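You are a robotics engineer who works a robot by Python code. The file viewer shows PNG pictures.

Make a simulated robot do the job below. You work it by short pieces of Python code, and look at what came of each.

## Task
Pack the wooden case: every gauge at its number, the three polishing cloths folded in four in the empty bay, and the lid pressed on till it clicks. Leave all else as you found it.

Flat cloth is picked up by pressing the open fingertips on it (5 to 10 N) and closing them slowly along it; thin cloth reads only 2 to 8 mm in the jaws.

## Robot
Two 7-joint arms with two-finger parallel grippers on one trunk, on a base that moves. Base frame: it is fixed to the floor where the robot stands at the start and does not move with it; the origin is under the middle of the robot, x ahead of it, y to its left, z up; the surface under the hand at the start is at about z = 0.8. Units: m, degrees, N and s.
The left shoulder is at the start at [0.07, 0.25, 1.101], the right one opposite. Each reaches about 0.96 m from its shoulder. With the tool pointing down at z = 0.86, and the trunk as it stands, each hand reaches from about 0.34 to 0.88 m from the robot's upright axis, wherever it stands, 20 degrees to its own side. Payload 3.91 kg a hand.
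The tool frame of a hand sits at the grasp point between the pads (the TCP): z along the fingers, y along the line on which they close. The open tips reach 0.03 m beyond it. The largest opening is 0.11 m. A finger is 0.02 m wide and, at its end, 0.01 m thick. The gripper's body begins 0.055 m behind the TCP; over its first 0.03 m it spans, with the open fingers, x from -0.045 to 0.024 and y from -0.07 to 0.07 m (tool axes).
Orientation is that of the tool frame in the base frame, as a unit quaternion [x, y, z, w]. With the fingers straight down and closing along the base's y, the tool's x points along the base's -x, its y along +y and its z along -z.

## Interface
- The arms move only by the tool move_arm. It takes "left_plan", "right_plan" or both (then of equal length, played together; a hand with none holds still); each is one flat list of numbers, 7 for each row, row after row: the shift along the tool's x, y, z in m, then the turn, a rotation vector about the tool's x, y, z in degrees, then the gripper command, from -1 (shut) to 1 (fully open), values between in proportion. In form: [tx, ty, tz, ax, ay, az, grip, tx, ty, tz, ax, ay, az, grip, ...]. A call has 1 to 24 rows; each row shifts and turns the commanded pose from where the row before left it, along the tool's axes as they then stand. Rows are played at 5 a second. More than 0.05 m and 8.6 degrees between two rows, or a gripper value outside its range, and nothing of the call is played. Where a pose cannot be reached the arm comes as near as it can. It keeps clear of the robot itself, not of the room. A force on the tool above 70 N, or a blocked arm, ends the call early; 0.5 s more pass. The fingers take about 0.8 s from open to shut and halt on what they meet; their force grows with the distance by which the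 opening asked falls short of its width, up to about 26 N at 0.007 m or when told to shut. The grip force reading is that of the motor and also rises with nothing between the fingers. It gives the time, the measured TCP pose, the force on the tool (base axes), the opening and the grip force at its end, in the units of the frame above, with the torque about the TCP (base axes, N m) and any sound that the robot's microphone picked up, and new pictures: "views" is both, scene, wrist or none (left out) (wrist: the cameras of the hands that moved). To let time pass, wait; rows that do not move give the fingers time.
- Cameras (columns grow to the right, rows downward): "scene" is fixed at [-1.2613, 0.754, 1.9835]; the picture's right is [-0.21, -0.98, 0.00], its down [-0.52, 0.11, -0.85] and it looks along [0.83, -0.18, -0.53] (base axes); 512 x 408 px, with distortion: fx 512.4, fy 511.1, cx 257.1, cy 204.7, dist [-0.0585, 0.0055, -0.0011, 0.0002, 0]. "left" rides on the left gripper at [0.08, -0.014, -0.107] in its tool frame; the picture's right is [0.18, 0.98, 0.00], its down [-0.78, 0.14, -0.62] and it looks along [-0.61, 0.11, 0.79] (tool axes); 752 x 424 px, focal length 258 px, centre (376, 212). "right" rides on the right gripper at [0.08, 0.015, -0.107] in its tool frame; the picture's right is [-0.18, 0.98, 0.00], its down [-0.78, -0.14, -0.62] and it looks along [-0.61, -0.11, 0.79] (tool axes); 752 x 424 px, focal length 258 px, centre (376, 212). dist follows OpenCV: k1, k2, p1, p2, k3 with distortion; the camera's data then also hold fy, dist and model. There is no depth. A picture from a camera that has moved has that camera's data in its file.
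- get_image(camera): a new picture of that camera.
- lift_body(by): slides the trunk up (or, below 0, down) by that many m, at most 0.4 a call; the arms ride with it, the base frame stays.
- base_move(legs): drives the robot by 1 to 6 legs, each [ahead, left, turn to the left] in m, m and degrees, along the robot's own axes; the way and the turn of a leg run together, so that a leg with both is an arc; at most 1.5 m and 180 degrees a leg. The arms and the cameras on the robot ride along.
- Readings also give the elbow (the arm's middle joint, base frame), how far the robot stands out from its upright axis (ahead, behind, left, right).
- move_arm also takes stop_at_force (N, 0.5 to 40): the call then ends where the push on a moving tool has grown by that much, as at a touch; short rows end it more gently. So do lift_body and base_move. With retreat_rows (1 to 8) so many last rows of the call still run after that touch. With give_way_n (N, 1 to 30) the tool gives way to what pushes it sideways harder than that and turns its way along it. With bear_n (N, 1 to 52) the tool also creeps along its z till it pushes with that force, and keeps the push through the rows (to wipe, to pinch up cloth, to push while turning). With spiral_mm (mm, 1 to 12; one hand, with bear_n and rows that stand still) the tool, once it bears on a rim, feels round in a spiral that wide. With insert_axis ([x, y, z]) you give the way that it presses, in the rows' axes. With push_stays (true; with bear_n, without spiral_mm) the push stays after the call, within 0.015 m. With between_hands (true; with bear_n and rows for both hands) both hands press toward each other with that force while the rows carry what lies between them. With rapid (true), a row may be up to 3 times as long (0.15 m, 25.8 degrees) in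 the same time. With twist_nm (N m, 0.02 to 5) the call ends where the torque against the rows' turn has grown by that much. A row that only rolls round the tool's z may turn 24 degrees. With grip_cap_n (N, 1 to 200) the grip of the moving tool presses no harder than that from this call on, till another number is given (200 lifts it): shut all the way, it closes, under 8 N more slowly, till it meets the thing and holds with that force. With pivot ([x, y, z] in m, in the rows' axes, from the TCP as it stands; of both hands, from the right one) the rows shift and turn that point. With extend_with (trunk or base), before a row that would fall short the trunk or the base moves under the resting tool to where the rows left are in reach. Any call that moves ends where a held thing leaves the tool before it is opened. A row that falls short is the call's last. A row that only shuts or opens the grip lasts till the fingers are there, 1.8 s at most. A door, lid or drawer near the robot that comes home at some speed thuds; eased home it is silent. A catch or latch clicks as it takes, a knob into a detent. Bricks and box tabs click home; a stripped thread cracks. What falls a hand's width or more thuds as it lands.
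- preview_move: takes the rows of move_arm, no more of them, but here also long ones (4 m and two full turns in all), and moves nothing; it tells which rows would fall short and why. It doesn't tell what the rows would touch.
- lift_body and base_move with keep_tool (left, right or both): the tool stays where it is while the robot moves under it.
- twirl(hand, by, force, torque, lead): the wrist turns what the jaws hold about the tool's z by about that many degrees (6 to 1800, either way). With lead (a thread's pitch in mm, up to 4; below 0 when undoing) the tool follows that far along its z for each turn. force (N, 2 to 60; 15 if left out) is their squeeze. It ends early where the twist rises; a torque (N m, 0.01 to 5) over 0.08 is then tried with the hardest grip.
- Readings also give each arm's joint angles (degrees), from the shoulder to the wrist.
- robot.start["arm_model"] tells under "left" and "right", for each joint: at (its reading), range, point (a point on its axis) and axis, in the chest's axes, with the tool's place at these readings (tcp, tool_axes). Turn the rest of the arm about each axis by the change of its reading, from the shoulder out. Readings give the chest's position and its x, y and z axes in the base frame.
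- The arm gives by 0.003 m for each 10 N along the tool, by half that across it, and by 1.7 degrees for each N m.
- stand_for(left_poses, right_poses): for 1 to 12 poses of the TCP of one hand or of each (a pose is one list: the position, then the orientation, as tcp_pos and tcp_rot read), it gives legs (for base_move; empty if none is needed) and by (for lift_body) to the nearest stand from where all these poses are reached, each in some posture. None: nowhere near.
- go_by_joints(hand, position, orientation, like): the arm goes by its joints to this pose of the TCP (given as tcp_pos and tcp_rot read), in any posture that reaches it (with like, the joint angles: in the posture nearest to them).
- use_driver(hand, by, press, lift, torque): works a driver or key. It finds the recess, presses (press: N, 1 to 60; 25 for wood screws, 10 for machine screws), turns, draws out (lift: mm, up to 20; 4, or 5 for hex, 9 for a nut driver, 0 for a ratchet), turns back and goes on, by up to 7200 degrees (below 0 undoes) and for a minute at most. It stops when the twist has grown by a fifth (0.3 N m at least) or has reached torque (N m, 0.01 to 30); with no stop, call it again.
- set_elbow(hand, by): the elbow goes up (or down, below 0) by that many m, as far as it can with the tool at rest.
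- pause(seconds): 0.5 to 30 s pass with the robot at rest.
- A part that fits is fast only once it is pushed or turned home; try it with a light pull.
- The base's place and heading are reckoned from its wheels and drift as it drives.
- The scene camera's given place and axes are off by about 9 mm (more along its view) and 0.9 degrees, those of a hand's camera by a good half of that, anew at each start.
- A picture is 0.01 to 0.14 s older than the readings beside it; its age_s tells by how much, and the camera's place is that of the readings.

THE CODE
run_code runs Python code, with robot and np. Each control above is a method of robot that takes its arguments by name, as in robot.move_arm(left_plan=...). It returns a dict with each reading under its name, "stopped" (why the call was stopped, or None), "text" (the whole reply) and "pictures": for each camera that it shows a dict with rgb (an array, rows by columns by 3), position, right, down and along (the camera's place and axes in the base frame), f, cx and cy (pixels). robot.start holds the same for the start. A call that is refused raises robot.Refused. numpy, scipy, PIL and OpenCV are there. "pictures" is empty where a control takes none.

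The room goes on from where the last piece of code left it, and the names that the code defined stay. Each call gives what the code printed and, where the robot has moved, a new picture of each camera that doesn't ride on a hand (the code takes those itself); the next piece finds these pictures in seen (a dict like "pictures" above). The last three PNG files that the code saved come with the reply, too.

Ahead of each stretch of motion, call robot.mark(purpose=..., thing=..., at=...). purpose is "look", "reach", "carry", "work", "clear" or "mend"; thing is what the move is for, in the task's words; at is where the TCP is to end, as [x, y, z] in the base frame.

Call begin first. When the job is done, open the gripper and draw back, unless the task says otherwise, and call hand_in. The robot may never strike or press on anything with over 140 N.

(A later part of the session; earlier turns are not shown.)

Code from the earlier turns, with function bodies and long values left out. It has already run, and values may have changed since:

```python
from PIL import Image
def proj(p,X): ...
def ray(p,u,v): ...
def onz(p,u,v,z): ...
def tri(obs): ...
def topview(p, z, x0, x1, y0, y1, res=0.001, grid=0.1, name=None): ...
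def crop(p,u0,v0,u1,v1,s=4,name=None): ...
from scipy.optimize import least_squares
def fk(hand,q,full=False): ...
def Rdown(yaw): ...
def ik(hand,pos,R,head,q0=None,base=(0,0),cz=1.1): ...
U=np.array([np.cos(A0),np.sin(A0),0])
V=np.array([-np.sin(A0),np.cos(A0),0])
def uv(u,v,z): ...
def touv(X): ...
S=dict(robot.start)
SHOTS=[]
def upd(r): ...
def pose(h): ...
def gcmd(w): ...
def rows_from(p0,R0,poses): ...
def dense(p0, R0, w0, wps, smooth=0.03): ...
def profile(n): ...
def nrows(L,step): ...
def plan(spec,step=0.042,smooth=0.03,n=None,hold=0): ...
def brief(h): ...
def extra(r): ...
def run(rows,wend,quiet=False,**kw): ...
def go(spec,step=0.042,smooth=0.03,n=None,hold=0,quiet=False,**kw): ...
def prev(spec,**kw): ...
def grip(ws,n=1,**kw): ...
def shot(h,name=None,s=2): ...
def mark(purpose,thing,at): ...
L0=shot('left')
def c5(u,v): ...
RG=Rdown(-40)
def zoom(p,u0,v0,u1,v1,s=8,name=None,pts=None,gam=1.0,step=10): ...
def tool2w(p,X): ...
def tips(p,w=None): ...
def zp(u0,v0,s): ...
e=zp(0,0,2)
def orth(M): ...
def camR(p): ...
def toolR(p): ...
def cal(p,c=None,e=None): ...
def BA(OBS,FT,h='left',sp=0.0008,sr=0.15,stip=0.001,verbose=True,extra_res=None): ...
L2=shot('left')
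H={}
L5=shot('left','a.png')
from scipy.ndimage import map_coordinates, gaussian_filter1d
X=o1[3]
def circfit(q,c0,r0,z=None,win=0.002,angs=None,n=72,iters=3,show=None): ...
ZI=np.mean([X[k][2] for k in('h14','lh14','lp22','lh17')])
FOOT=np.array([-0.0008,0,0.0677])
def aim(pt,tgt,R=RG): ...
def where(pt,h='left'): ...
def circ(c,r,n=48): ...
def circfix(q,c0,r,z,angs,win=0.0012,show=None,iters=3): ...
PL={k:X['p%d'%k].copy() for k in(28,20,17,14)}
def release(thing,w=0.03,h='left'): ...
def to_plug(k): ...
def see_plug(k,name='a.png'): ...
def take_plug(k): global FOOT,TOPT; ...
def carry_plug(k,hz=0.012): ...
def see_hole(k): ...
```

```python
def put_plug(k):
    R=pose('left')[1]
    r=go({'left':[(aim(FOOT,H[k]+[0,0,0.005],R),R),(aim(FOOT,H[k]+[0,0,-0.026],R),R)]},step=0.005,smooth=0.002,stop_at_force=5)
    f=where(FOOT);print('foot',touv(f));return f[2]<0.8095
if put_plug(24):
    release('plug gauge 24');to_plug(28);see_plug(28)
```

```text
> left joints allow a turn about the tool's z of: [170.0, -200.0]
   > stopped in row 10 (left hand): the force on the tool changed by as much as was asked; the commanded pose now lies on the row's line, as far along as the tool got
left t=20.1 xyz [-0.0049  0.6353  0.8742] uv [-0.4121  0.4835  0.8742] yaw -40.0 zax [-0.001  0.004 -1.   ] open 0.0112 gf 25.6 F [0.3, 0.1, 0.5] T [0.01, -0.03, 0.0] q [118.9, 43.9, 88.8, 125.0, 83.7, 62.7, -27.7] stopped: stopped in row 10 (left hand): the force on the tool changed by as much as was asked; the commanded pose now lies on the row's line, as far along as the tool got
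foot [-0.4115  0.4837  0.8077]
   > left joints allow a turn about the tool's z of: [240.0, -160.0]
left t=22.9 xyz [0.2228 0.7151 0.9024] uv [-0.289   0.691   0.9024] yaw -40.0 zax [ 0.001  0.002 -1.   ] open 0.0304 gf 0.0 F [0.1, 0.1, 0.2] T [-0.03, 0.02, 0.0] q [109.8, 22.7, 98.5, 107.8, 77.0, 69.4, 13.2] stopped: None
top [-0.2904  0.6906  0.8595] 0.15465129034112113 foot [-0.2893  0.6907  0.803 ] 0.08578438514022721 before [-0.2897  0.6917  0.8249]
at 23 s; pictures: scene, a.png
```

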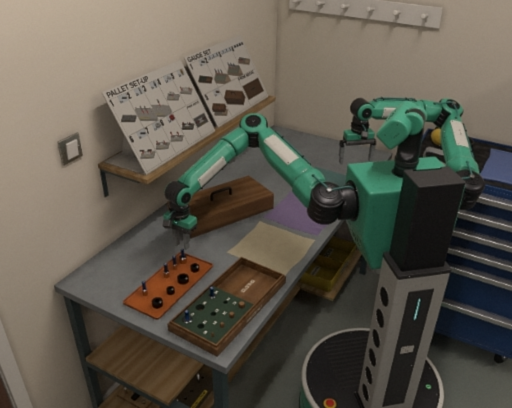

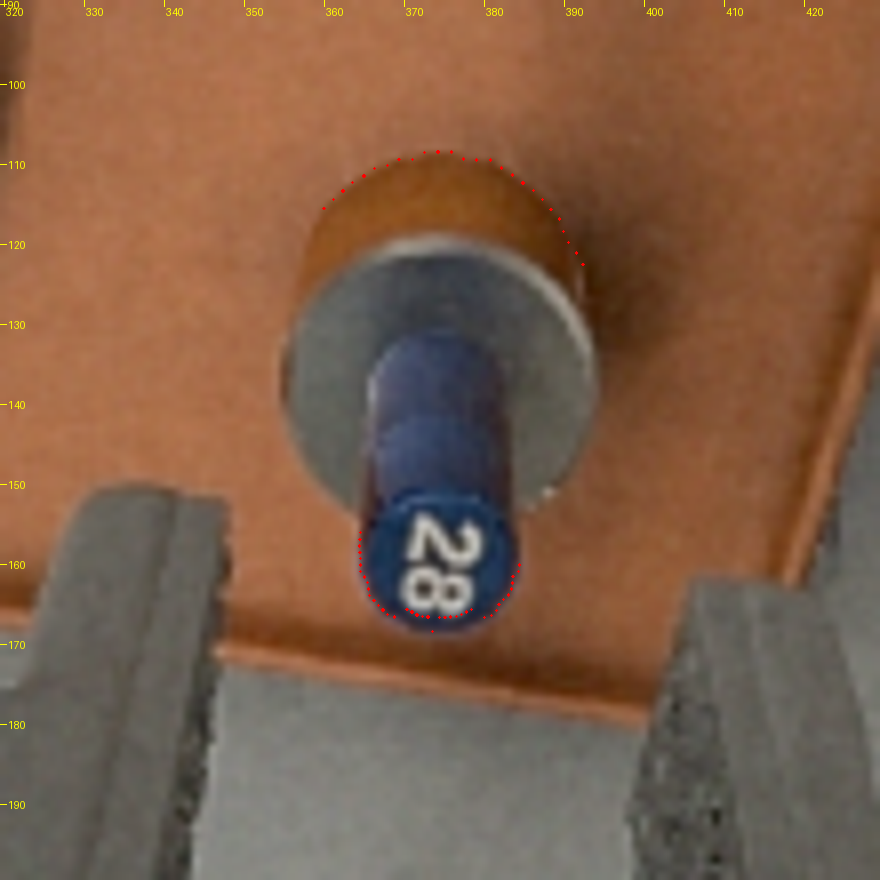

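```python
take_plug(28);Image.open('a.png').save('b.png')
assert 0.009<S['left_opening']<0.014 and abs(FOOT[0])<0.002
carry_plug(28);see_hole(28)
```

```text
> left_mean force: [0.14, -0.03, 0.49]
   > right_mean force: [0.08, -0.06, 0.01]
   > left joints allow a turn about the tool's z of: [250.0, -160.0]
left t=24.3 xyz [0.2222 0.7159 0.8698] uv [-0.29    0.6912  0.8698] yaw -40.0 zax [-0.001 -0.002 -1.   ] open 0.0114 gf 26.2 F [0.0, -0.2, 0.8] T [-0.04, 0.03, 0.0] q [107.6, 24.2, 102.4, 107.3, 79.7, 66.9, 12.3] stopped: None
foot [-0.0011 -0.0001  0.0668] 0.09929480748787989 top [-0.0001 -0.0001  0.0103] 0.07212980105720646 from hover [-0.0002 -0.0006  0.0668]
   > left joints allow a turn about the tool's z of: [170.0, -190.0]
left t=27.3 xyz [-0.0523  0.6805  0.9072] uv [-0.4775  0.4877  0.9072] yaw -40.0 zax [ 0.004 -0.001 -1.   ] open 0.0114 gf 26.0 F [0.2, 0.2, -0.9] T [-0.03, 0.02, -0.01] q [124.5, 49.8, 78.9, 115.3, 76.5, 66.9, -24.5] stopped: None
hole [-0.4759  0.4875  0.8289] 0.08323492645347721 moved [-0.396  0.161  0.   ] foot [-0.4762  0.4877  0.8404]
at 27 s; pictures: scene, b.png, a.png
```

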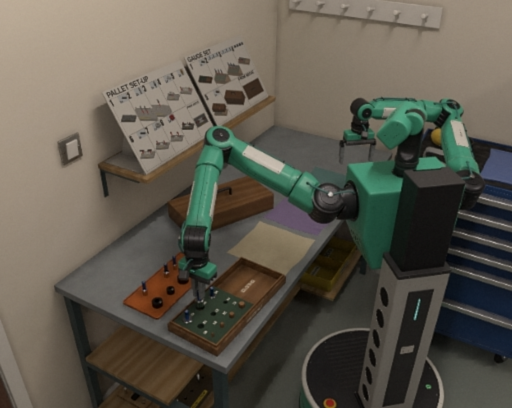

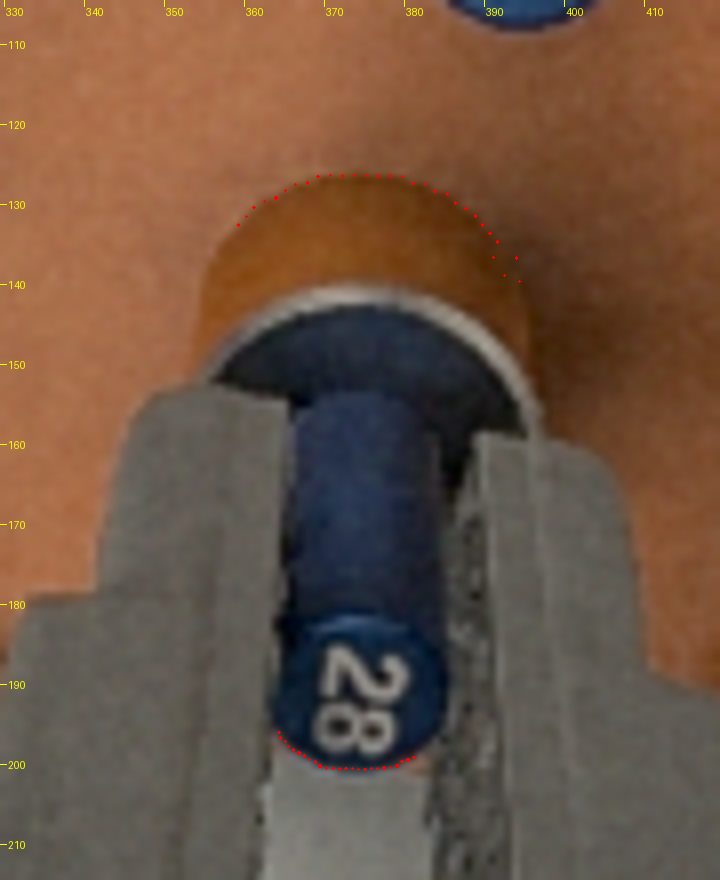

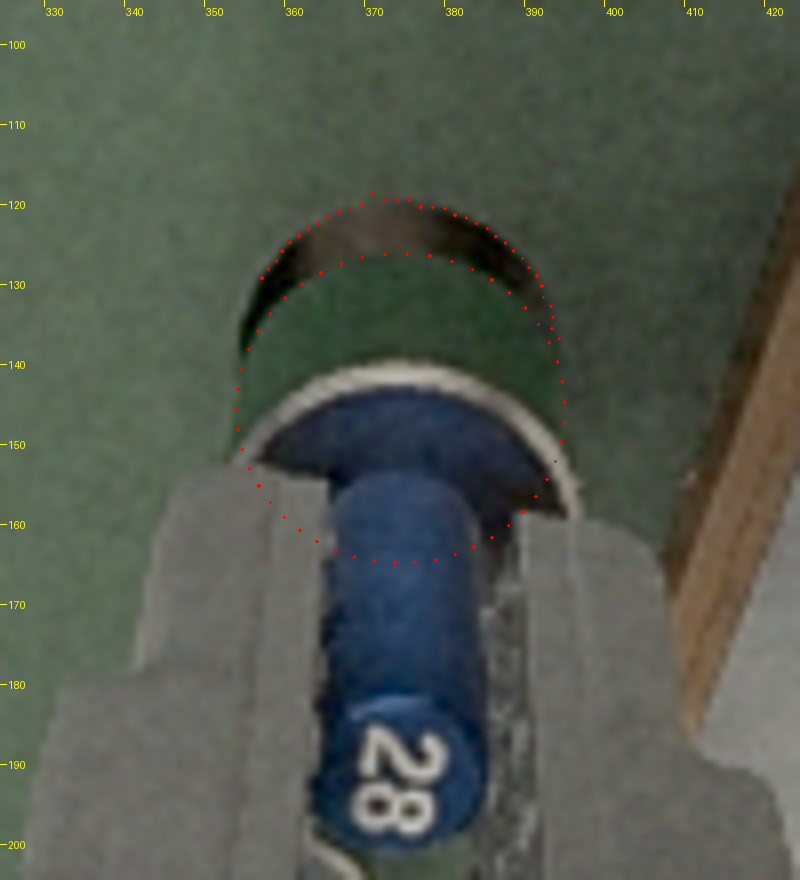

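```python
if put_plug(28):
    release('plug gauge 28');to_plug(20);see_plug(20)
```

```text
> left joints allow a turn about the tool's z of: [150.0, -200.0]
   > stopped in row 10 (left hand): the force on the tool changed by as much as was asked; the commanded pose now lies on the row's line, as far along as the tool got
left t=30.0 xyz [-0.052   0.6798  0.8736] uv [-0.4768  0.4873  0.8736] yaw -40.0 zax [ 0.004 -0.001 -1.   ] open 0.0114 gf 26.5 F [0.3, 0.0, 0.2] T [-0.02, -0.03, 0.0] q [124.5, 51.9, 83.3, 115.1, 79.1, 62.7, -25.7] stopped: stopped in row 10 (left hand): the force on the tool changed by as much as was asked; the commanded pose now lies on the row's line, as far along as the tool got
foot [-0.4755  0.4874  0.8068]
   > left joints allow a turn about the tool's z of: [220.0, -160.0]
left t=32.7 xyz [0.1513 0.7777 0.9014] uv [-0.384   0.693   0.9014] yaw -40.0 zax [-0.005  0.004 -1.   ] open 0.0304 gf 0.1 F [0.2, -0.1, 0.4] T [0.0, 0.03, -0.01] q [114.3, 35.6, 95.6, 99.0, 72.7, 67.6, 9.7] stopped: None
top [-0.3859  0.692   0.8595] 0.08575316222882219 foot [-0.3849  0.6922  0.803 ] 0.09059096151975594 before [-0.3853  0.6925  0.8584]
at 33 s; pictures: scene, a.png
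```

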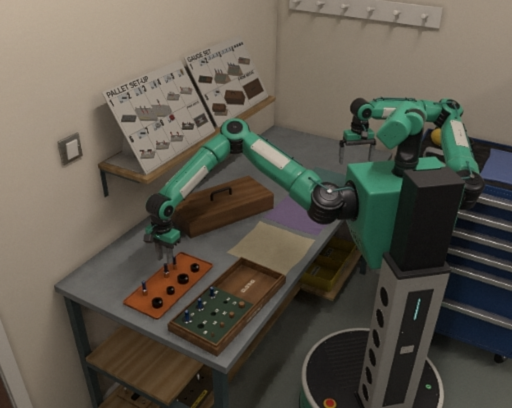

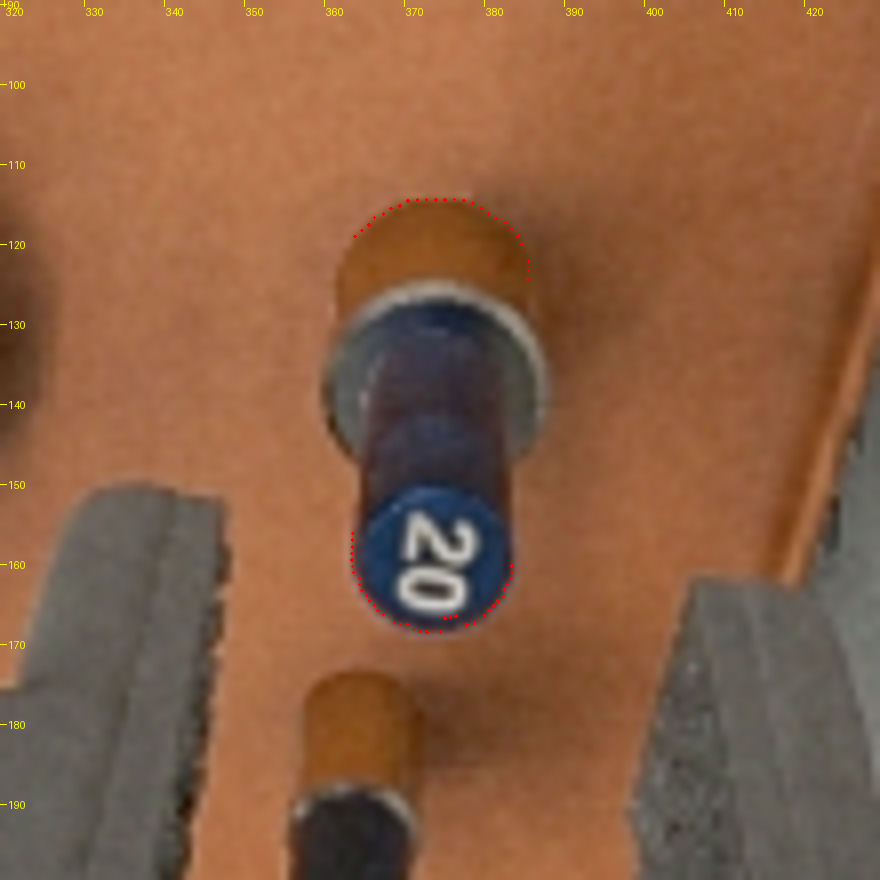

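```python
take_plug(20);Image.open('a.png').save('b.png')
assert 0.009<S['left_opening']<0.014 and abs(FOOT[0])<0.002
carry_plug(20);see_hole(20)
```

```text
> left_mean force: [0.12, -0.02, 0.34]
   > right_mean force: [0.14, -0.1, 0.16]
   > left joints allow a turn about the tool's z of: [230.0, -160.0]
left t=34.1 xyz [0.1485 0.7784 0.8699] uv [-0.3866  0.6917  0.8699] yaw -40.0 zax [ 0.004 -0.001 -1.   ] open 0.0112 gf 25.9 F [0.1, 0.3, 0.4] T [-0.02, 0.04, -0.01] q [112.8, 37.7, 99.5, 98.6, 74.6, 64.9, 8.7] stopped: None
foot [-0.0014  0.0001  0.0669] 0.08381262184088949 top [ 0.0012 -0.0014  0.0104] 0.4412588752150757 from hover [-0.001   0.0002  0.0669]
   > left joints allow a turn about the tool's z of: [150.0, -200.0]
left t=37.2 xyz [-0.1342  0.6861  0.9084] uv [-0.5438  0.4393  0.9084] yaw -40.0 zax [-0.002  0.001 -1.   ] open 0.0112 gf 25.7 F [-0.1, 0.2, -0.4] T [-0.03, -0.01, 0.0] q [132.3, 59.9, 68.4, 109.0, 75.8, 68.8, -30.2] stopped: None
hole [-0.5433  0.439   0.8289] 0.22881267935527544 moved [-1.0064 -0.4491  0.    ] foot [-0.5426  0.4394  0.8415]
at 37 s; pictures: scene, b.png, a.png
```

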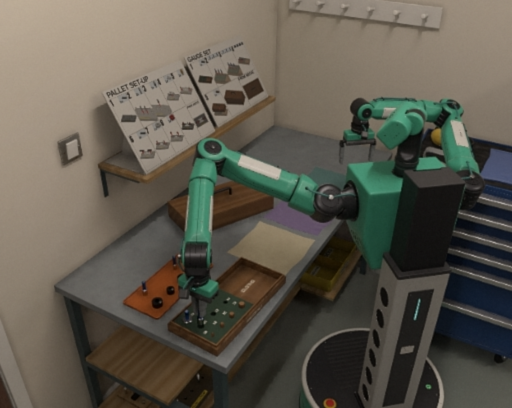

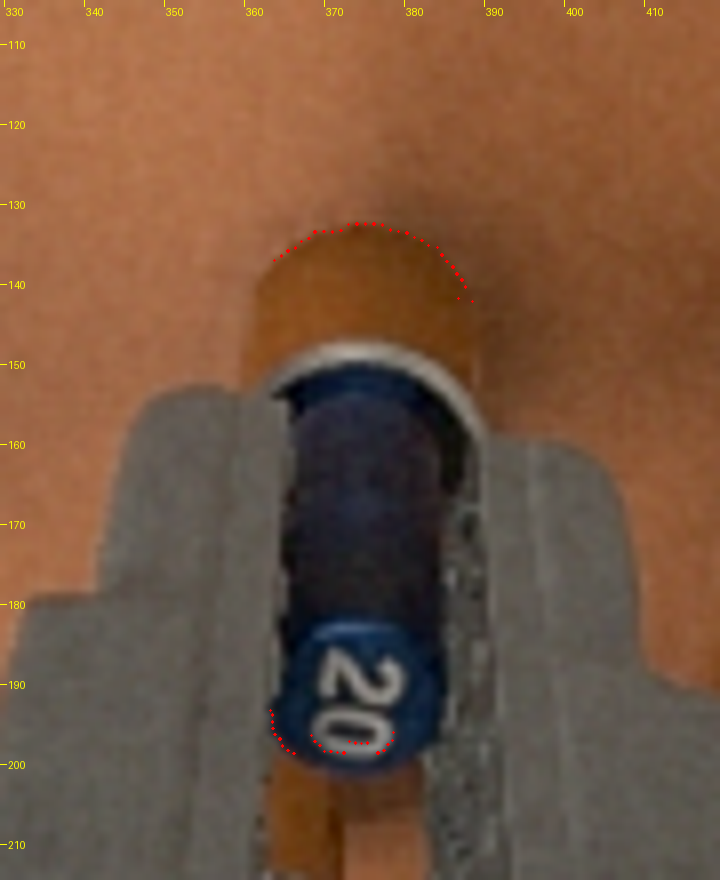

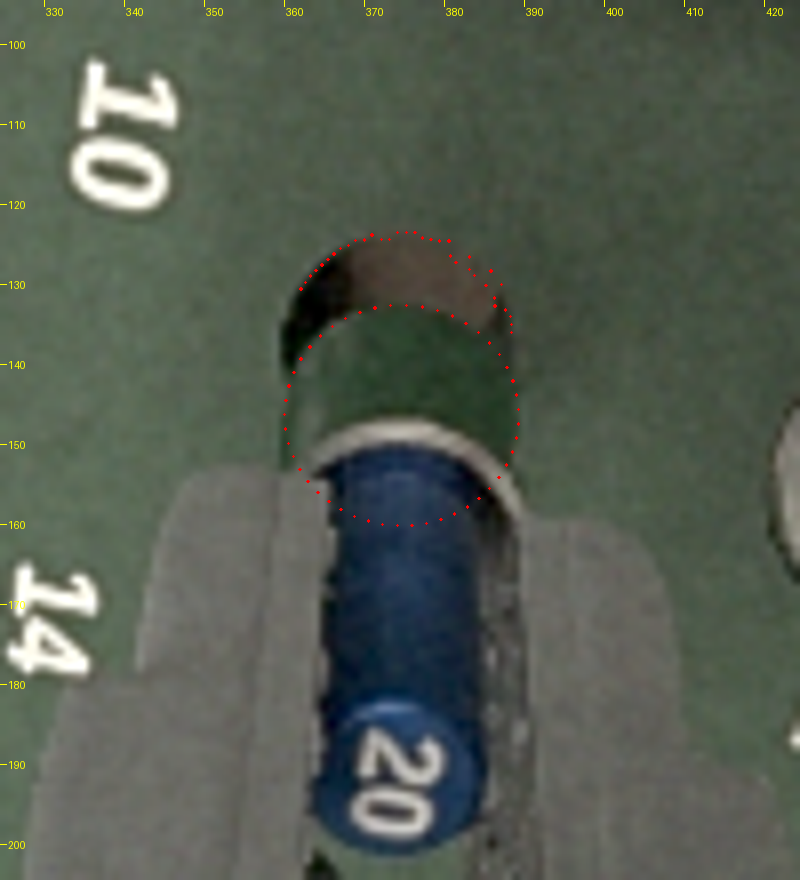

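```python
H[20]=uv(-0.5427,0.4391,ZI)
if put_plug(20):
    release('plug gauge 20');to_plug(17);see_plug(17)
```

```text
> left joints allow a turn about the tool's z of: [150.0, -200.0]
   > stopped in row 10 (left hand): the force on the tool changed by as much as was asked; the commanded pose now lies on the row's line, as far along as the tool got
left t=39.8 xyz [-0.1338  0.6864  0.8739] uv [-0.5437  0.4398  0.8739] yaw -40.0 zax [ 0.001  0.002 -1.   ] open 0.0112 gf 25.4 F [0.3, 0.3, 0.3] T [-0.01, 0.01, 0.0] q [132.9, 61.9, 72.2, 108.7, 77.9, 64.5, -31.1] stopped: stopped in row 10 (left hand): the force on the tool changed by as much as was asked; the commanded pose now lies on the row's line, as far along as the tool got
foot [-0.5424  0.44    0.807 ]
   > left joints allow a turn about the tool's z of: [210.0, -160.0]
left t=42.8 xyz [0.0682 0.8512 0.9015] uv [-0.4949  0.6959  0.9015] yaw -39.9 zax [-0.004  0.001 -1.   ] open 0.0302 gf 0.1 F [0.1, 0.0, 0.4] T [-0.01, 0.01, -0.01] q [120.7, 50.5, 90.5, 84.1, 67.0, 68.4, 10.0] stopped: None
top [-0.4961  0.6969  0.8595] 0.08570862321137171 foot [-0.4952  0.6971  0.803 ] 0.0863150053009571 before [-0.4964  0.6967  0.8603]
at 43 s; pictures: scene, a.png
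```

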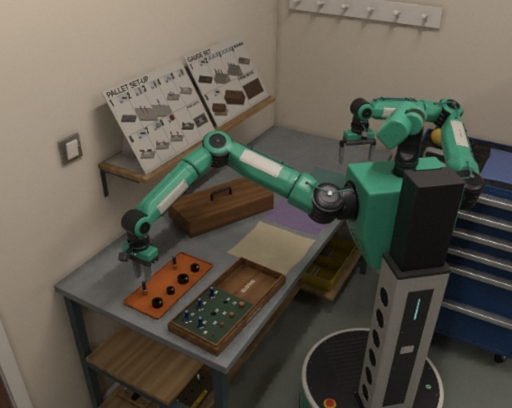

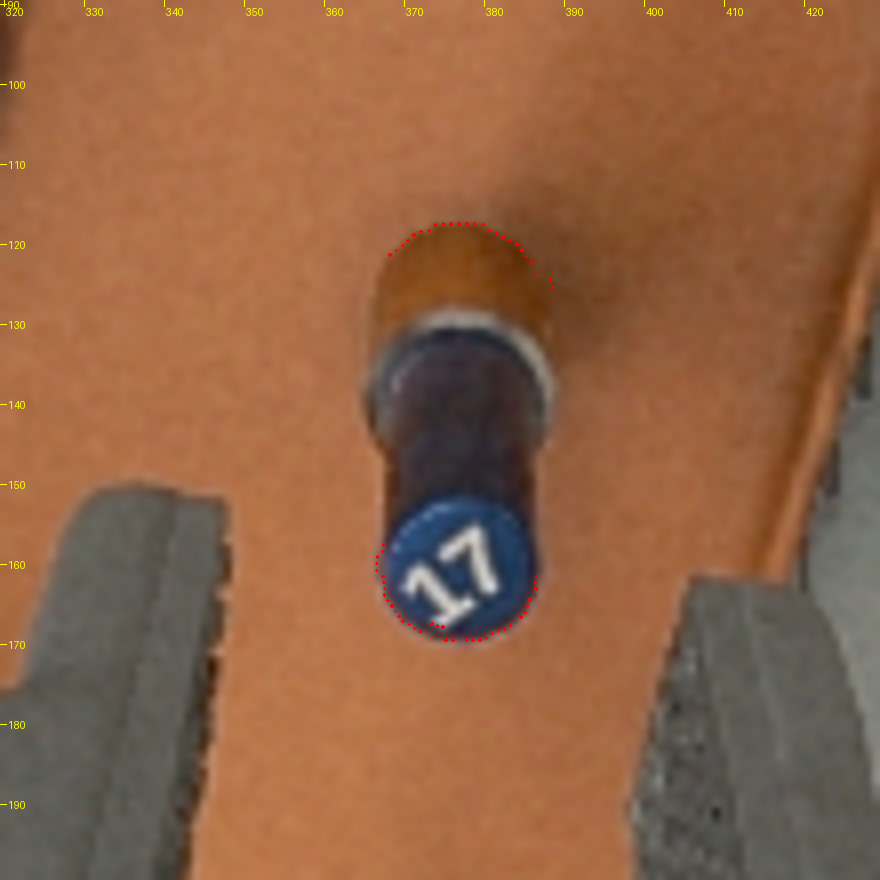

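```python
take_plug(17);Image.open('a.png').save('b.png')
assert 0.009<S['left_opening']<0.014 and abs(FOOT[0])<0.002
carry_plug(17);see_hole(17)
```

```text
> left_mean force: [0.07, 0.1, 0.34]
   > right_mean force: [-0.05, 0.07, -0.03]
   > left joints allow a turn about the tool's z of: [210.0, -160.0]
left t=44.2 xyz [0.0683 0.8533 0.8698] uv [-0.4962  0.6976  0.8698] yaw -40.3 zax [ 0.003 -0.003 -1.   ] open 0.0112 gf 26.1 F [0.3, -0.2, 0.6] T [-0.02, 0.0, -0.01] q [119.4, 52.7, 94.5, 83.1, 67.5, 65.5, 9.6] stopped: None
foot [ 0.0003 -0.0004  0.0668] 0.04787580088619406 top [ 0.0013 -0.0002  0.0103] 0.08036037277949665 from hover [-0.0002 -0.0006  0.0668]
   > left joints allow a turn about the tool's z of: [150.0, -200.0]
left t=47.0 xyz [-0.0855  0.6409  0.9075] uv [-0.4775  0.436   0.9075] yaw -39.9 zax [-0.002  0.001 -1.   ] open 0.0112 gf 25.9 F [0.2, 0.2, -0.6] T [-0.03, 0.03, 0.0] q [133.3, 51.4, 72.1, 120.2, 75.4, 62.5, -32.1] stopped: None
hole [-0.4786  0.4354  0.8289] 0.050472861961048734 moved [-0.0742 -0.0578  0.    ] foot [-0.4779  0.4355  0.8407]
at 47 s; pictures: scene, b.png, a.png
```

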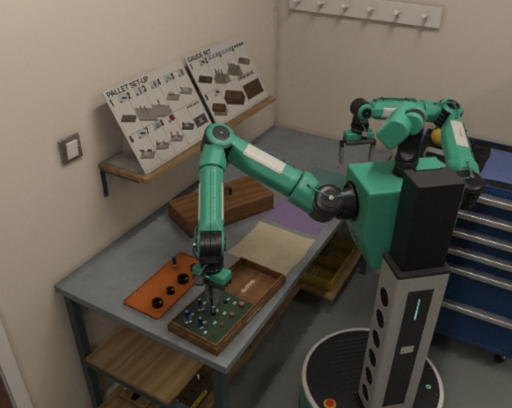

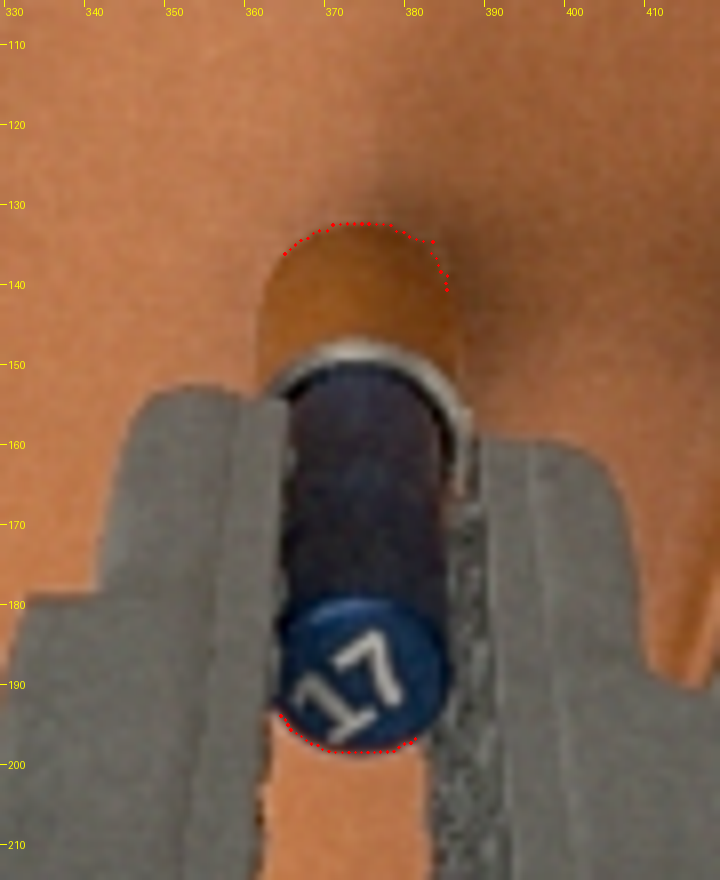

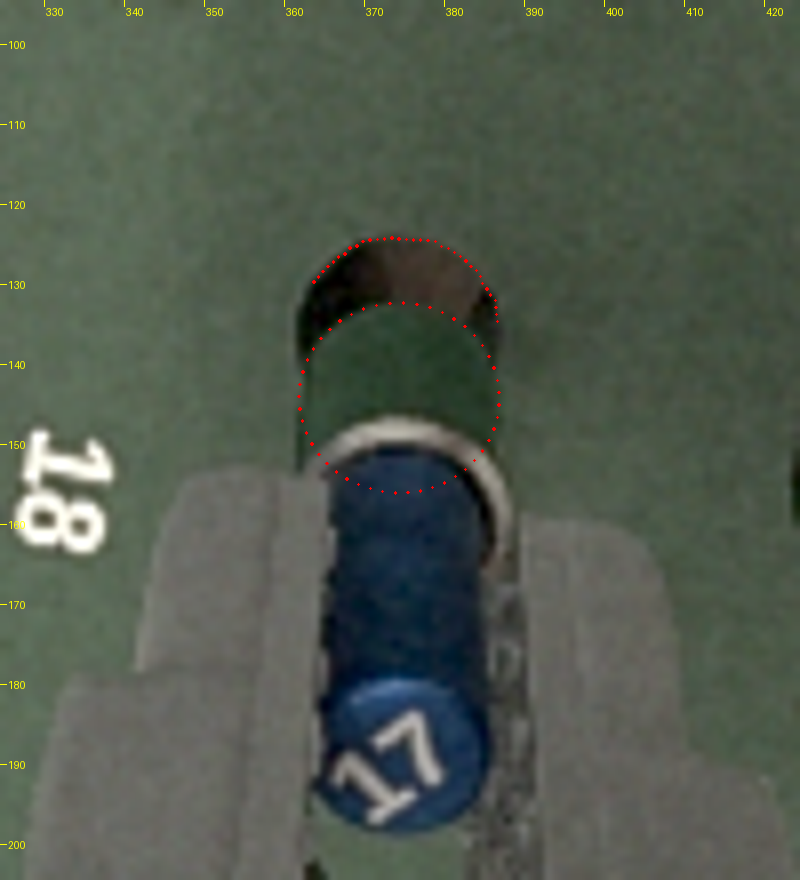

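```python
FOOT[1]=-0.0002
if put_plug(17):
    release('plug gauge 17');to_plug(14);see_plug(14)
```

```text
> left joints allow a turn about the tool's z of: [150.0, -200.0]
   > stopped in row 10 (left hand): the force on the tool changed by as much as was asked; the commanded pose now lies on the row's line, as far along as the tool got
left t=49.5 xyz [-0.087   0.6415  0.8743] uv [-0.479   0.4355  0.8743] yaw -39.9 zax [ 0.  0. -1.] open 0.0112 gf 26.1 F [0.8, -0.1, 0.4] T [-0.05, -0.06, -0.01] q [134.0, 54.1, 75.9, 119.6, 78.6, 58.6, -33.6] stopped: stopped in row 10 (left hand): the force on the tool changed by as much as was asked; the commanded pose now lies on the row's line, as far along as the tool got
foot [-0.4793  0.4353  0.8075]
   > left joints allow a turn about the tool's z of: [230.0, -160.0]
left t=52.6 xyz [0.1869 0.7463 0.902 ] uv [-0.3365  0.6918  0.902 ] yaw -40.2 zax [-0.001  0.004 -1.   ] open 0.0302 gf 0.1 F [0.0, 0.1, 0.0] T [-0.02, 0.01, -0.01] q [117.4, 29.8, 98.6, 104.0, 70.8, 63.4, 12.3] stopped: None
top [-0.3379  0.6915  0.8595] 0.06358530166314284 foot [-0.3369  0.6917  0.803 ] 0.12490636225070527 before [-0.3375  0.6924  0.8585]
at 53 s; pictures: scene, a.png
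```

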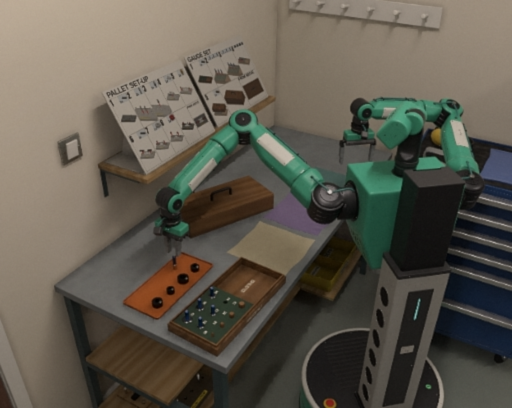

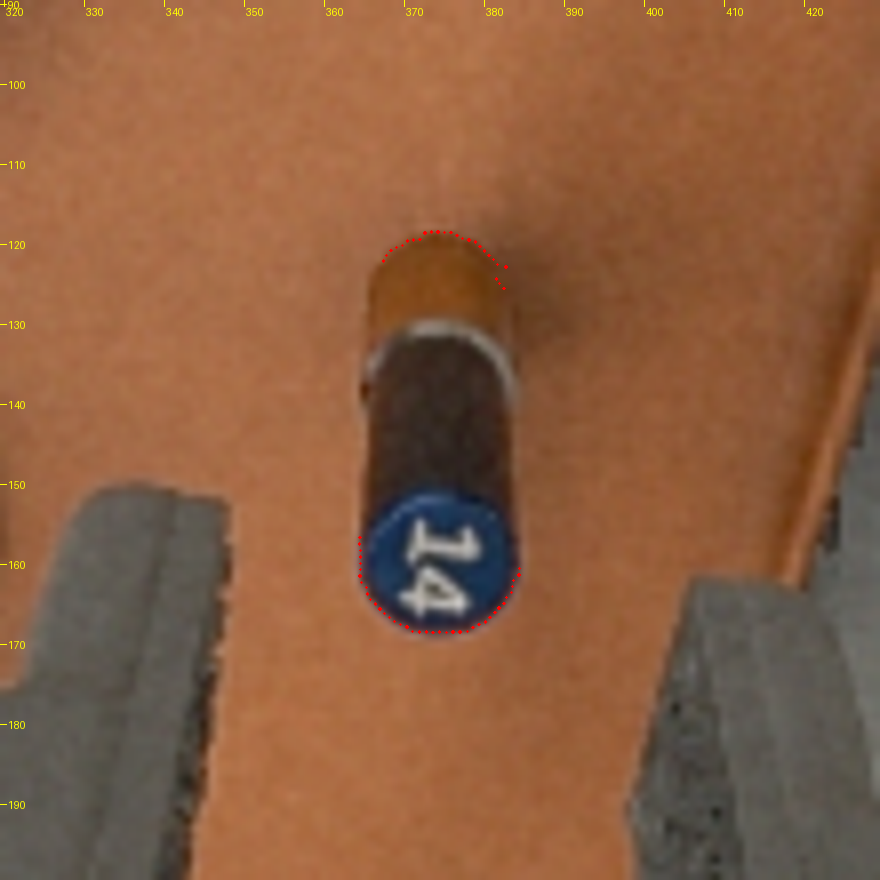

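```python
take_plug(14);Image.open('a.png').save('b.png')
assert 0.009<S['left_opening']<0.014 and abs(FOOT[0])<0.002
carry_plug(14);see_hole(14)
shot('left','c.png');
```

```text
> left_mean force: [0.13, 0.09, 0.22]
   > right_mean force: [0.09, 0.06, 0.07]
   > left joints allow a turn about the tool's z of: [240.0, -160.0]
left t=54.2 xyz [0.1855 0.7467 0.8703] uv [-0.3379  0.6912  0.8703] yaw -39.8 zax [-0.004 -0.005 -1.   ] open 0.011 gf 25.8 F [0.3, 0.1, 0.1] T [-0.02, 0.04, -0.01] q [115.4, 31.8, 102.4, 103.3, 72.7, 61.0, 12.0] stopped: None
foot [-0.0007  0.0003  0.0673] 0.09514803833350689 top [ 0.0002 -0.0002  0.0108] 0.07926489739422567 from hover [-0.0005  0.0007  0.0673]
   > left joints allow a turn about the tool's z of: [160.0, -210.0]
left t=57.0 xyz [-0.0416  0.5968  0.906 ] uv [-0.4155  0.4304  0.906 ] yaw -40.2 zax [ 0.009  0.001 -1.   ] open 0.011 gf 25.9 F [0.2, 0.1, 0.0] T [-0.03, 0.03, -0.01] q [136.1, 43.7, 75.1, 129.8, 75.8, 56.1, -33.9] stopped: None
hole [-0.4146  0.4307  0.8289] 0.050011647193511435 moved [ 0.2104 -0.8402  0.    ] foot [-0.4144  0.4312  0.8387]
at 57 s; pictures: scene, b.png, a.png, c.png
```

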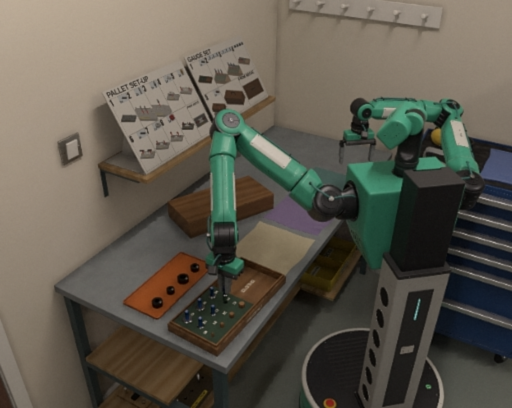

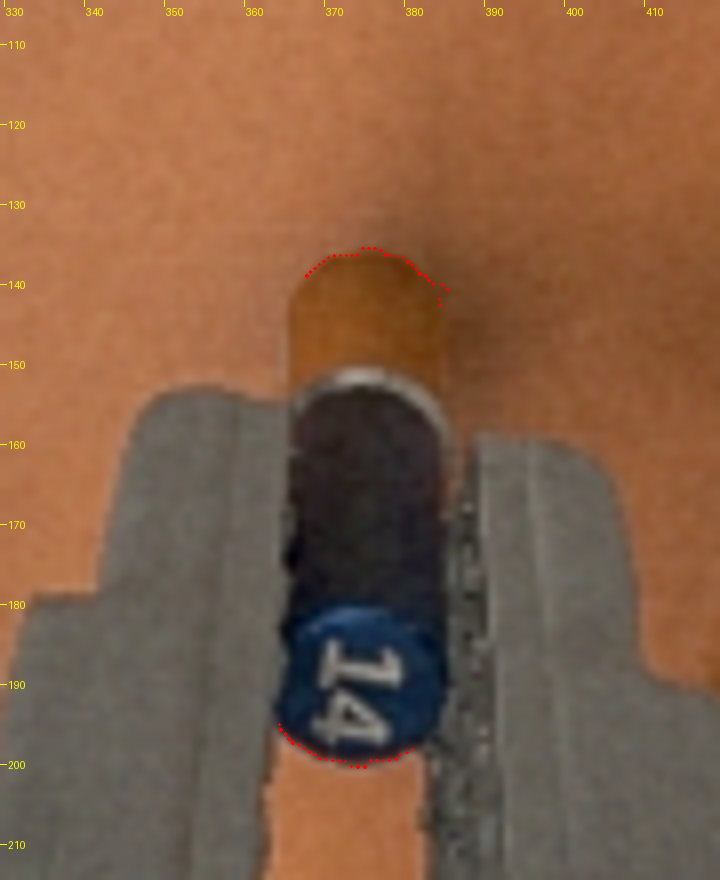

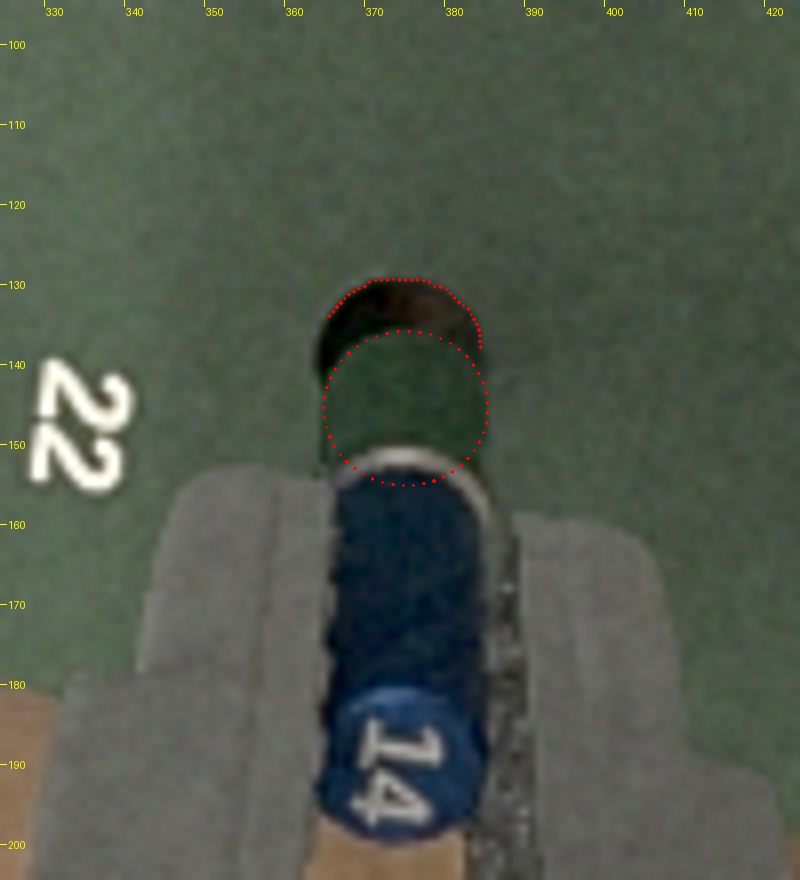

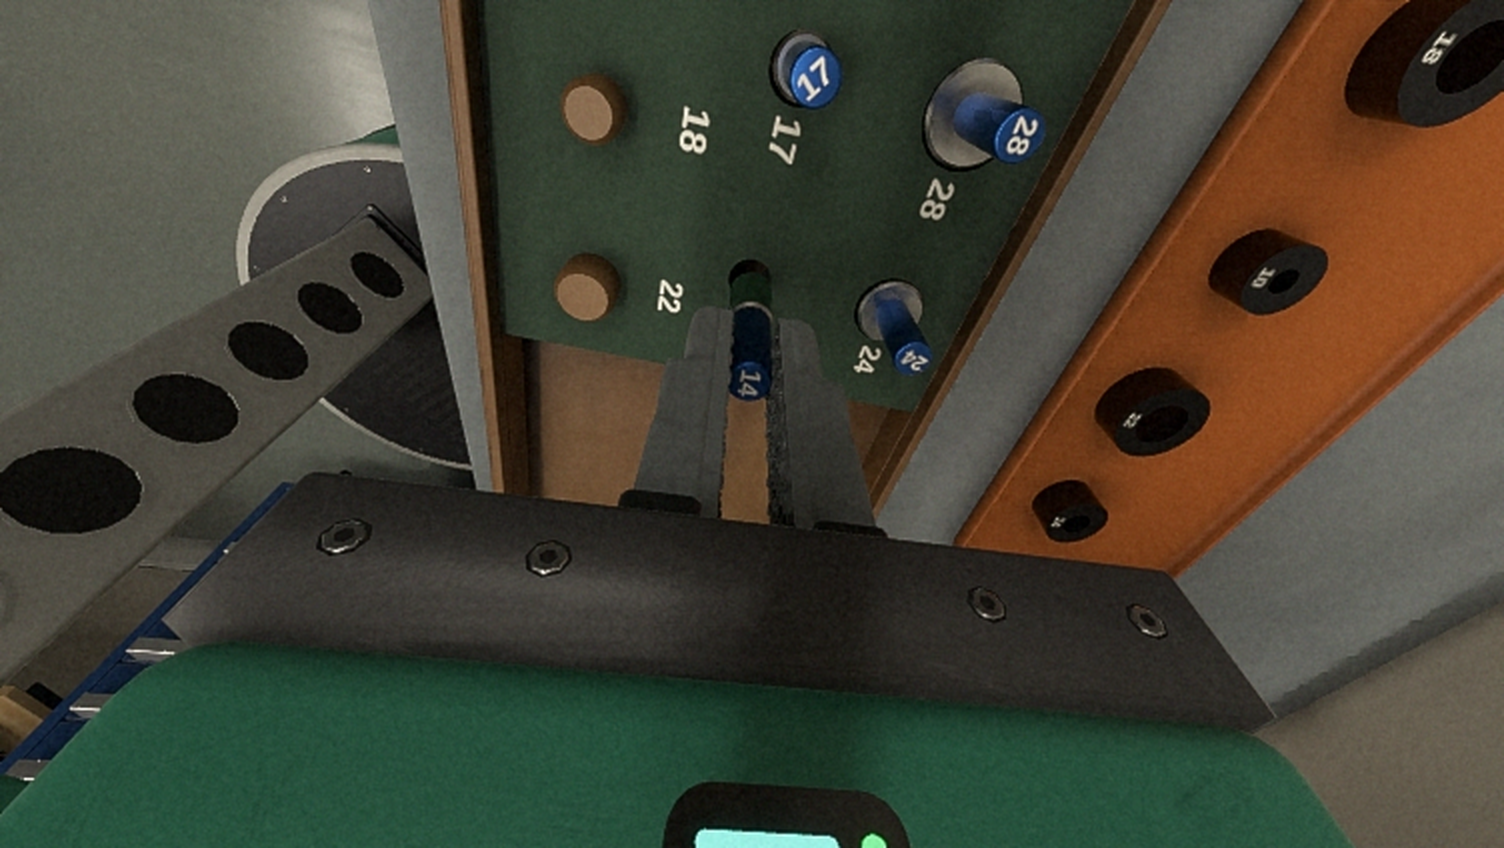

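```python
L8=SHOTS[-1]
FOOT[1]=0.0001
ok=put_plug(14)
L9=shot('left')
a=zp(200,50,7)
pg5={10:a(143,165),14:a(197,619),18:a(242,981),22:a(277,1277)}
pg8={18:e(588,114),22:e(582,294)}
for k in pg8: print(k,[ (touv(x),er) for x,er in [tri([(cal(L5),*pg5[k]),(cal(L8),*pg8[k])])]])
zoom(L8,215,20,330,180,8,'a.png',gam=0.7)
zoom(L2,255,70,320,140,14,'b.png',gam=0.7)
```

```text
> left joints allow a turn about the tool's z of: [150.0, -210.0]
   > stopped in row 9 (left hand): the force on the tool changed by as much as was asked; the commanded pose now lies on the row's line, as far along as the tool got
left t=59.4 xyz [-0.0419  0.5971  0.8739] uv [-0.4159  0.4305  0.8739] yaw -40.2 zax [ 0.011  0.    -1.   ] open 0.011 gf 26.0 F [1.1, -0.5, 0.4] T [-0.04, -0.01, -0.01] q [137.0, 46.9, 78.9, 129.4, 80.2, 52.4, -36.6] stopped: stopped in row 9 (left hand): the force on the tool changed by as much as was asked; the commanded pose now lies on the row's line, as far along as the tool got
foot [-0.4147  0.4311  0.8066]
18 [(array([-0.4594,  0.3787,  0.8421]), [np.float64(0.00017344794767386196), np.float64(0.00017344794767384594)])]
22 [(array([-0.4067,  0.3758,  0.8437]), [np.float64(0.0004500147906290499), np.float64(0.00045001479062904134)])]
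at 59 s; pictures: scene, a.png, b.png
```

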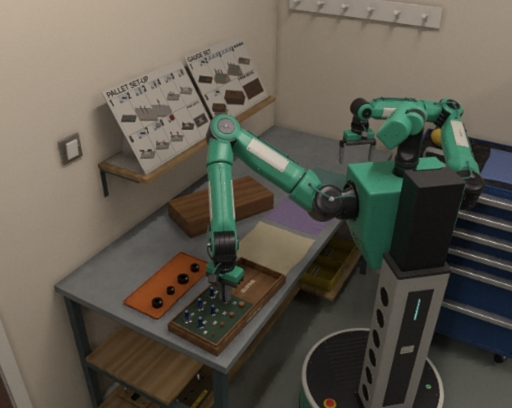

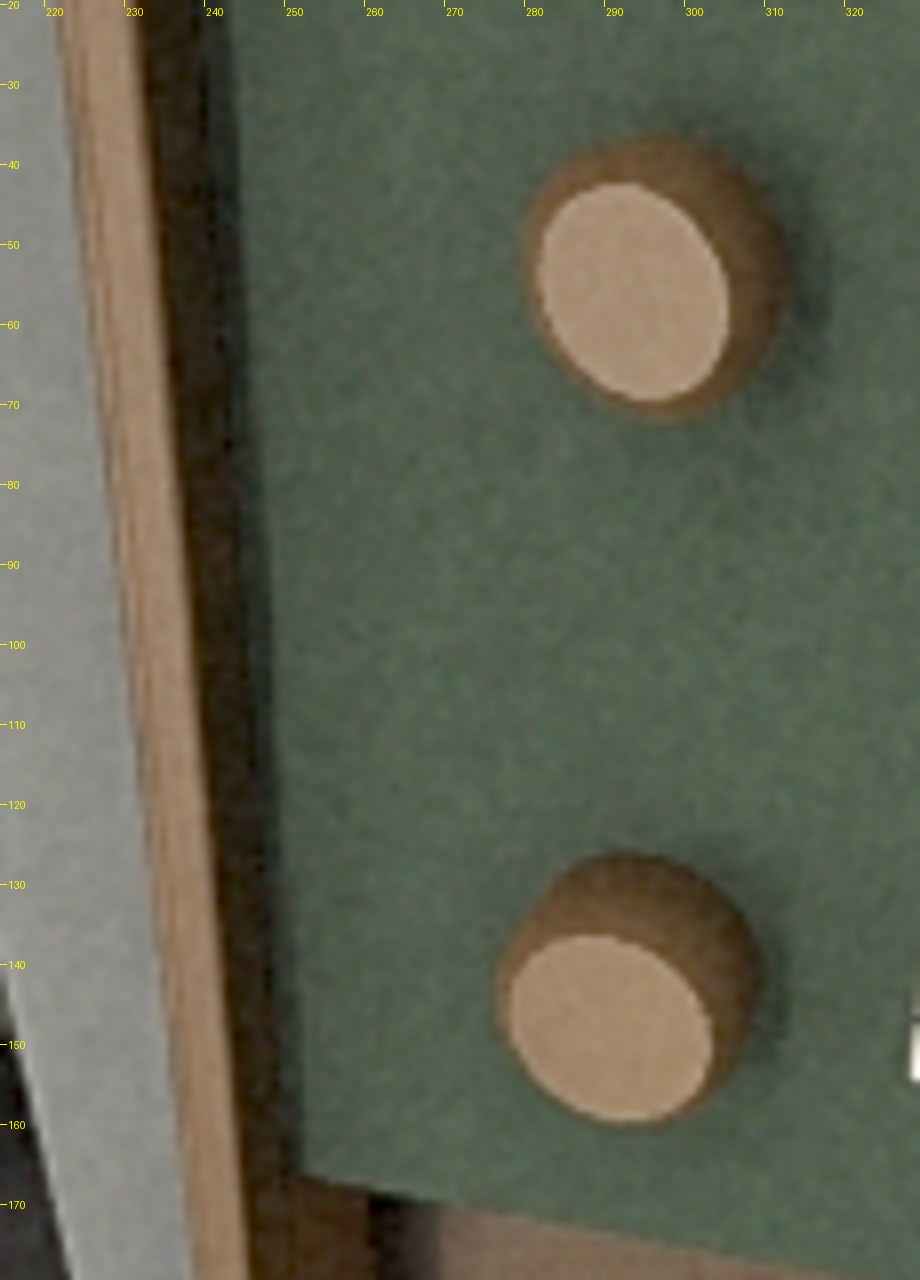

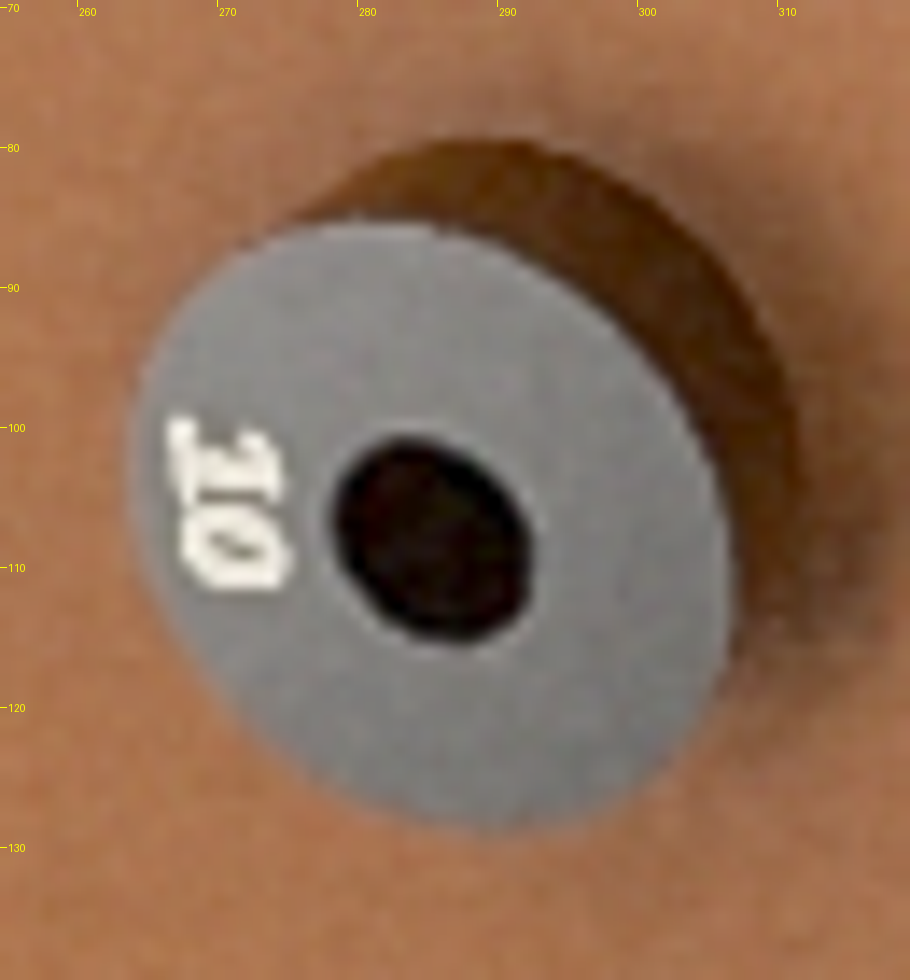

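```python
ZP=0.8425
PG={k:onz(cal(L5),*pg5[k],ZP) for k in pg5}
for k in PG:
    res=[]
    for p in SHOTS:
        if p['cam']!='left': continue
        q=cal(p);t=touv(q['tp'])
        if t[1]>0.55: continue
        px=proj(q,PG[k])[0]
        if not(20<px[0]<330 and 20<px[1]<232): continue
        cc,r,er=circfit(q,PG[k],k/2000-0.0025,win=0.0012);res.append(cc);print(k,p['id'],touv(cc),round(2*r,4),round(er,2))
    PG[k]=np.median(res,0)
ZR=0.821
RN={10:X['r10'],18:X['r18'],22:onz(cal(L0),*zp(330,90,9)(657,328),ZR),14:onz(cal(L0),*zp(330,90,9)(292,608),ZR)}
for k in RN:
    for p in(L0,L8):
        q=cal(p)
        print(k,[ (touv(c),round(2*r,4),round(er,2)) for c,r,er in [circfit(q,RN[k],k/2000,z=ZR),circfit(q,RN[k],{10:0.015,14:0.016,18:0.02,22:0.021}[k],z=ZR,win=0.002,angs=np.arange(-90,90,5))]])
b=zp(215,20,8);q=cal(L8)
print('felt edge',touv(onz(q,*b(303,1175),ZI)),touv(onz(q,*b(250,400),ZI)))
for z in(0.836,0.840,0.844):print('rim inner',touv(onz(q,*b(246,1175),z)),touv(onz(q,*b(165,400),z)),'outer',touv(onz(q,*b(190,1175),z)))
```

```text
10 7 [-0.5585  0.3854  0.8425] 0.0047 0.06
10 8 [-0.5585  0.3849  0.8425] 0.0047 0.07
10 9 [-0.5592  0.3854  0.8425] 0.0047 0.06
10 19 [-0.5594  0.3853  0.8425] 0.0046 0.06
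14 7 [-0.5107  0.3824  0.8425] 0.0087 0.06
14 8 [-0.5106  0.3818  0.8425] 0.0087 0.11
14 9 [-0.5114  0.3824  0.8425] 0.0087 0.06
14 16 [-0.5112  0.3822  0.8425] 0.0087 0.06
14 19 [-0.5118  0.3823  0.8425] 0.0087 0.06
14 22 [-0.5108  0.3825  0.8425] 0.0087 0.06
18 7 [-0.4598  0.3792  0.8425] 0.0129 0.11
18 8 [-0.4595  0.3786  0.8425] 0.0128 0.1
18 13 [-0.4597  0.3782  0.8425] 0.0127 0.06
18 16 [-0.4605  0.379   0.8425] 0.0127 0.06
18 19 [-0.461   0.379   0.8425] 0.0127 0.11
18 22 [-0.46    0.3792  0.8425] 0.0127 0.06
18 25 [-0.4596  0.3788  0.8425] 0.0126 0.05
18 26 [-0.4596  0.3789  0.8425] 0.0126 0.05
18 27 [-0.4599  0.3789  0.8425] 0.0126 0.05
22 7 [-0.4049  0.3757  0.8425] 0.0167 0.16
22 13 [-0.4049  0.3748  0.8425] 0.0167 0.06
22 16 [-0.4058  0.3754  0.8425] 0.0167 0.11
22 22 [-0.4051  0.3756  0.8425] 0.0166 0.07
22 25 [-0.405   0.3753  0.8425] 0.0166 0.06
22 26 [-0.405   0.3753  0.8425] 0.0166 0.06
22 27 [-0.4052  0.3753  0.8425] 0.0166 0.06
10 [(array([-0.4447,  0.6289,  0.821 ]), np.float64(0.0094), np.float64(0.12)), (array([-0.4449,  0.6289,  0.821 ]), np.float64(0.028), np.float64(0.18))]
10 [(array([-0.4436,  0.6289,  0.821 ]), np.float64(0.0095), np.float64(0.14)), (array([-0.4439,  0.6288,  0.821 ]), np.float64(0.0279), np.float64(0.17))]
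18 [(array([-0.5144,  0.6294,  0.821 ]), np.float64(0.0175), np.float64(0.21)), (array([-0.5145,  0.6294,  0.821 ]), np.float64(0.0356), np.float64(0.17))]
18 [(array([-0.5131,  0.6293,  0.821 ]), np.float64(0.0174), np.float64(0.08)), (array([-0.5131,  0.6291,  0.821 ]), np.float64(0.0356), np.float64(0.13))]
22 [(array([-0.3752,  0.6286,  0.821 ]), np.float64(0.0213), np.float64(0.24)), (array([-0.3747,  0.6288,  0.821 ]), np.float64(0.0388), np.float64(0.15))]
22 [(array([-0.374 ,  0.6287,  0.821 ]), np.float64(0.0215), np.float64(0.12)), (array([-0.3742,  0.6284,  0.821 ]), np.float64(0.0395), np.float64(0.2))]
14 [(array([-0.3054,  0.6283,  0.821 ]), np.float64(0.0129), np.float64(0.14)), (array([-0.3053,  0.6283,  0.821 ]), np.float64(0.0315), np.float64(0.14))]
14 [(array([-0.3041,  0.6281,  0.821 ]), np.float64(0.0138), np.float64(0.21)), (array([-0.3042,  0.6281,  0.821 ]), np.float64(0.0313), np.float64(0.19))]
felt edge [-0.3783  0.3423  0.8289] [-0.4455  0.3467  0.8289]
rim inner [-0.3819  0.3402  0.836 ] [-0.4462  0.3436  0.836 ] outer [-0.381   0.3352  0.836 ]
rim inner [-0.3844  0.3421  0.84  ] [-0.4472  0.3454  0.84  ] outer [-0.3836  0.3372  0.84  ]
rim inner [-0.3869  0.3439  0.844 ] [-0.4482  0.3471  0.844 ] outer [-0.3861  0.3392  0.844 ]
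at 59 s; pictures: none, as the robot has not moved
```

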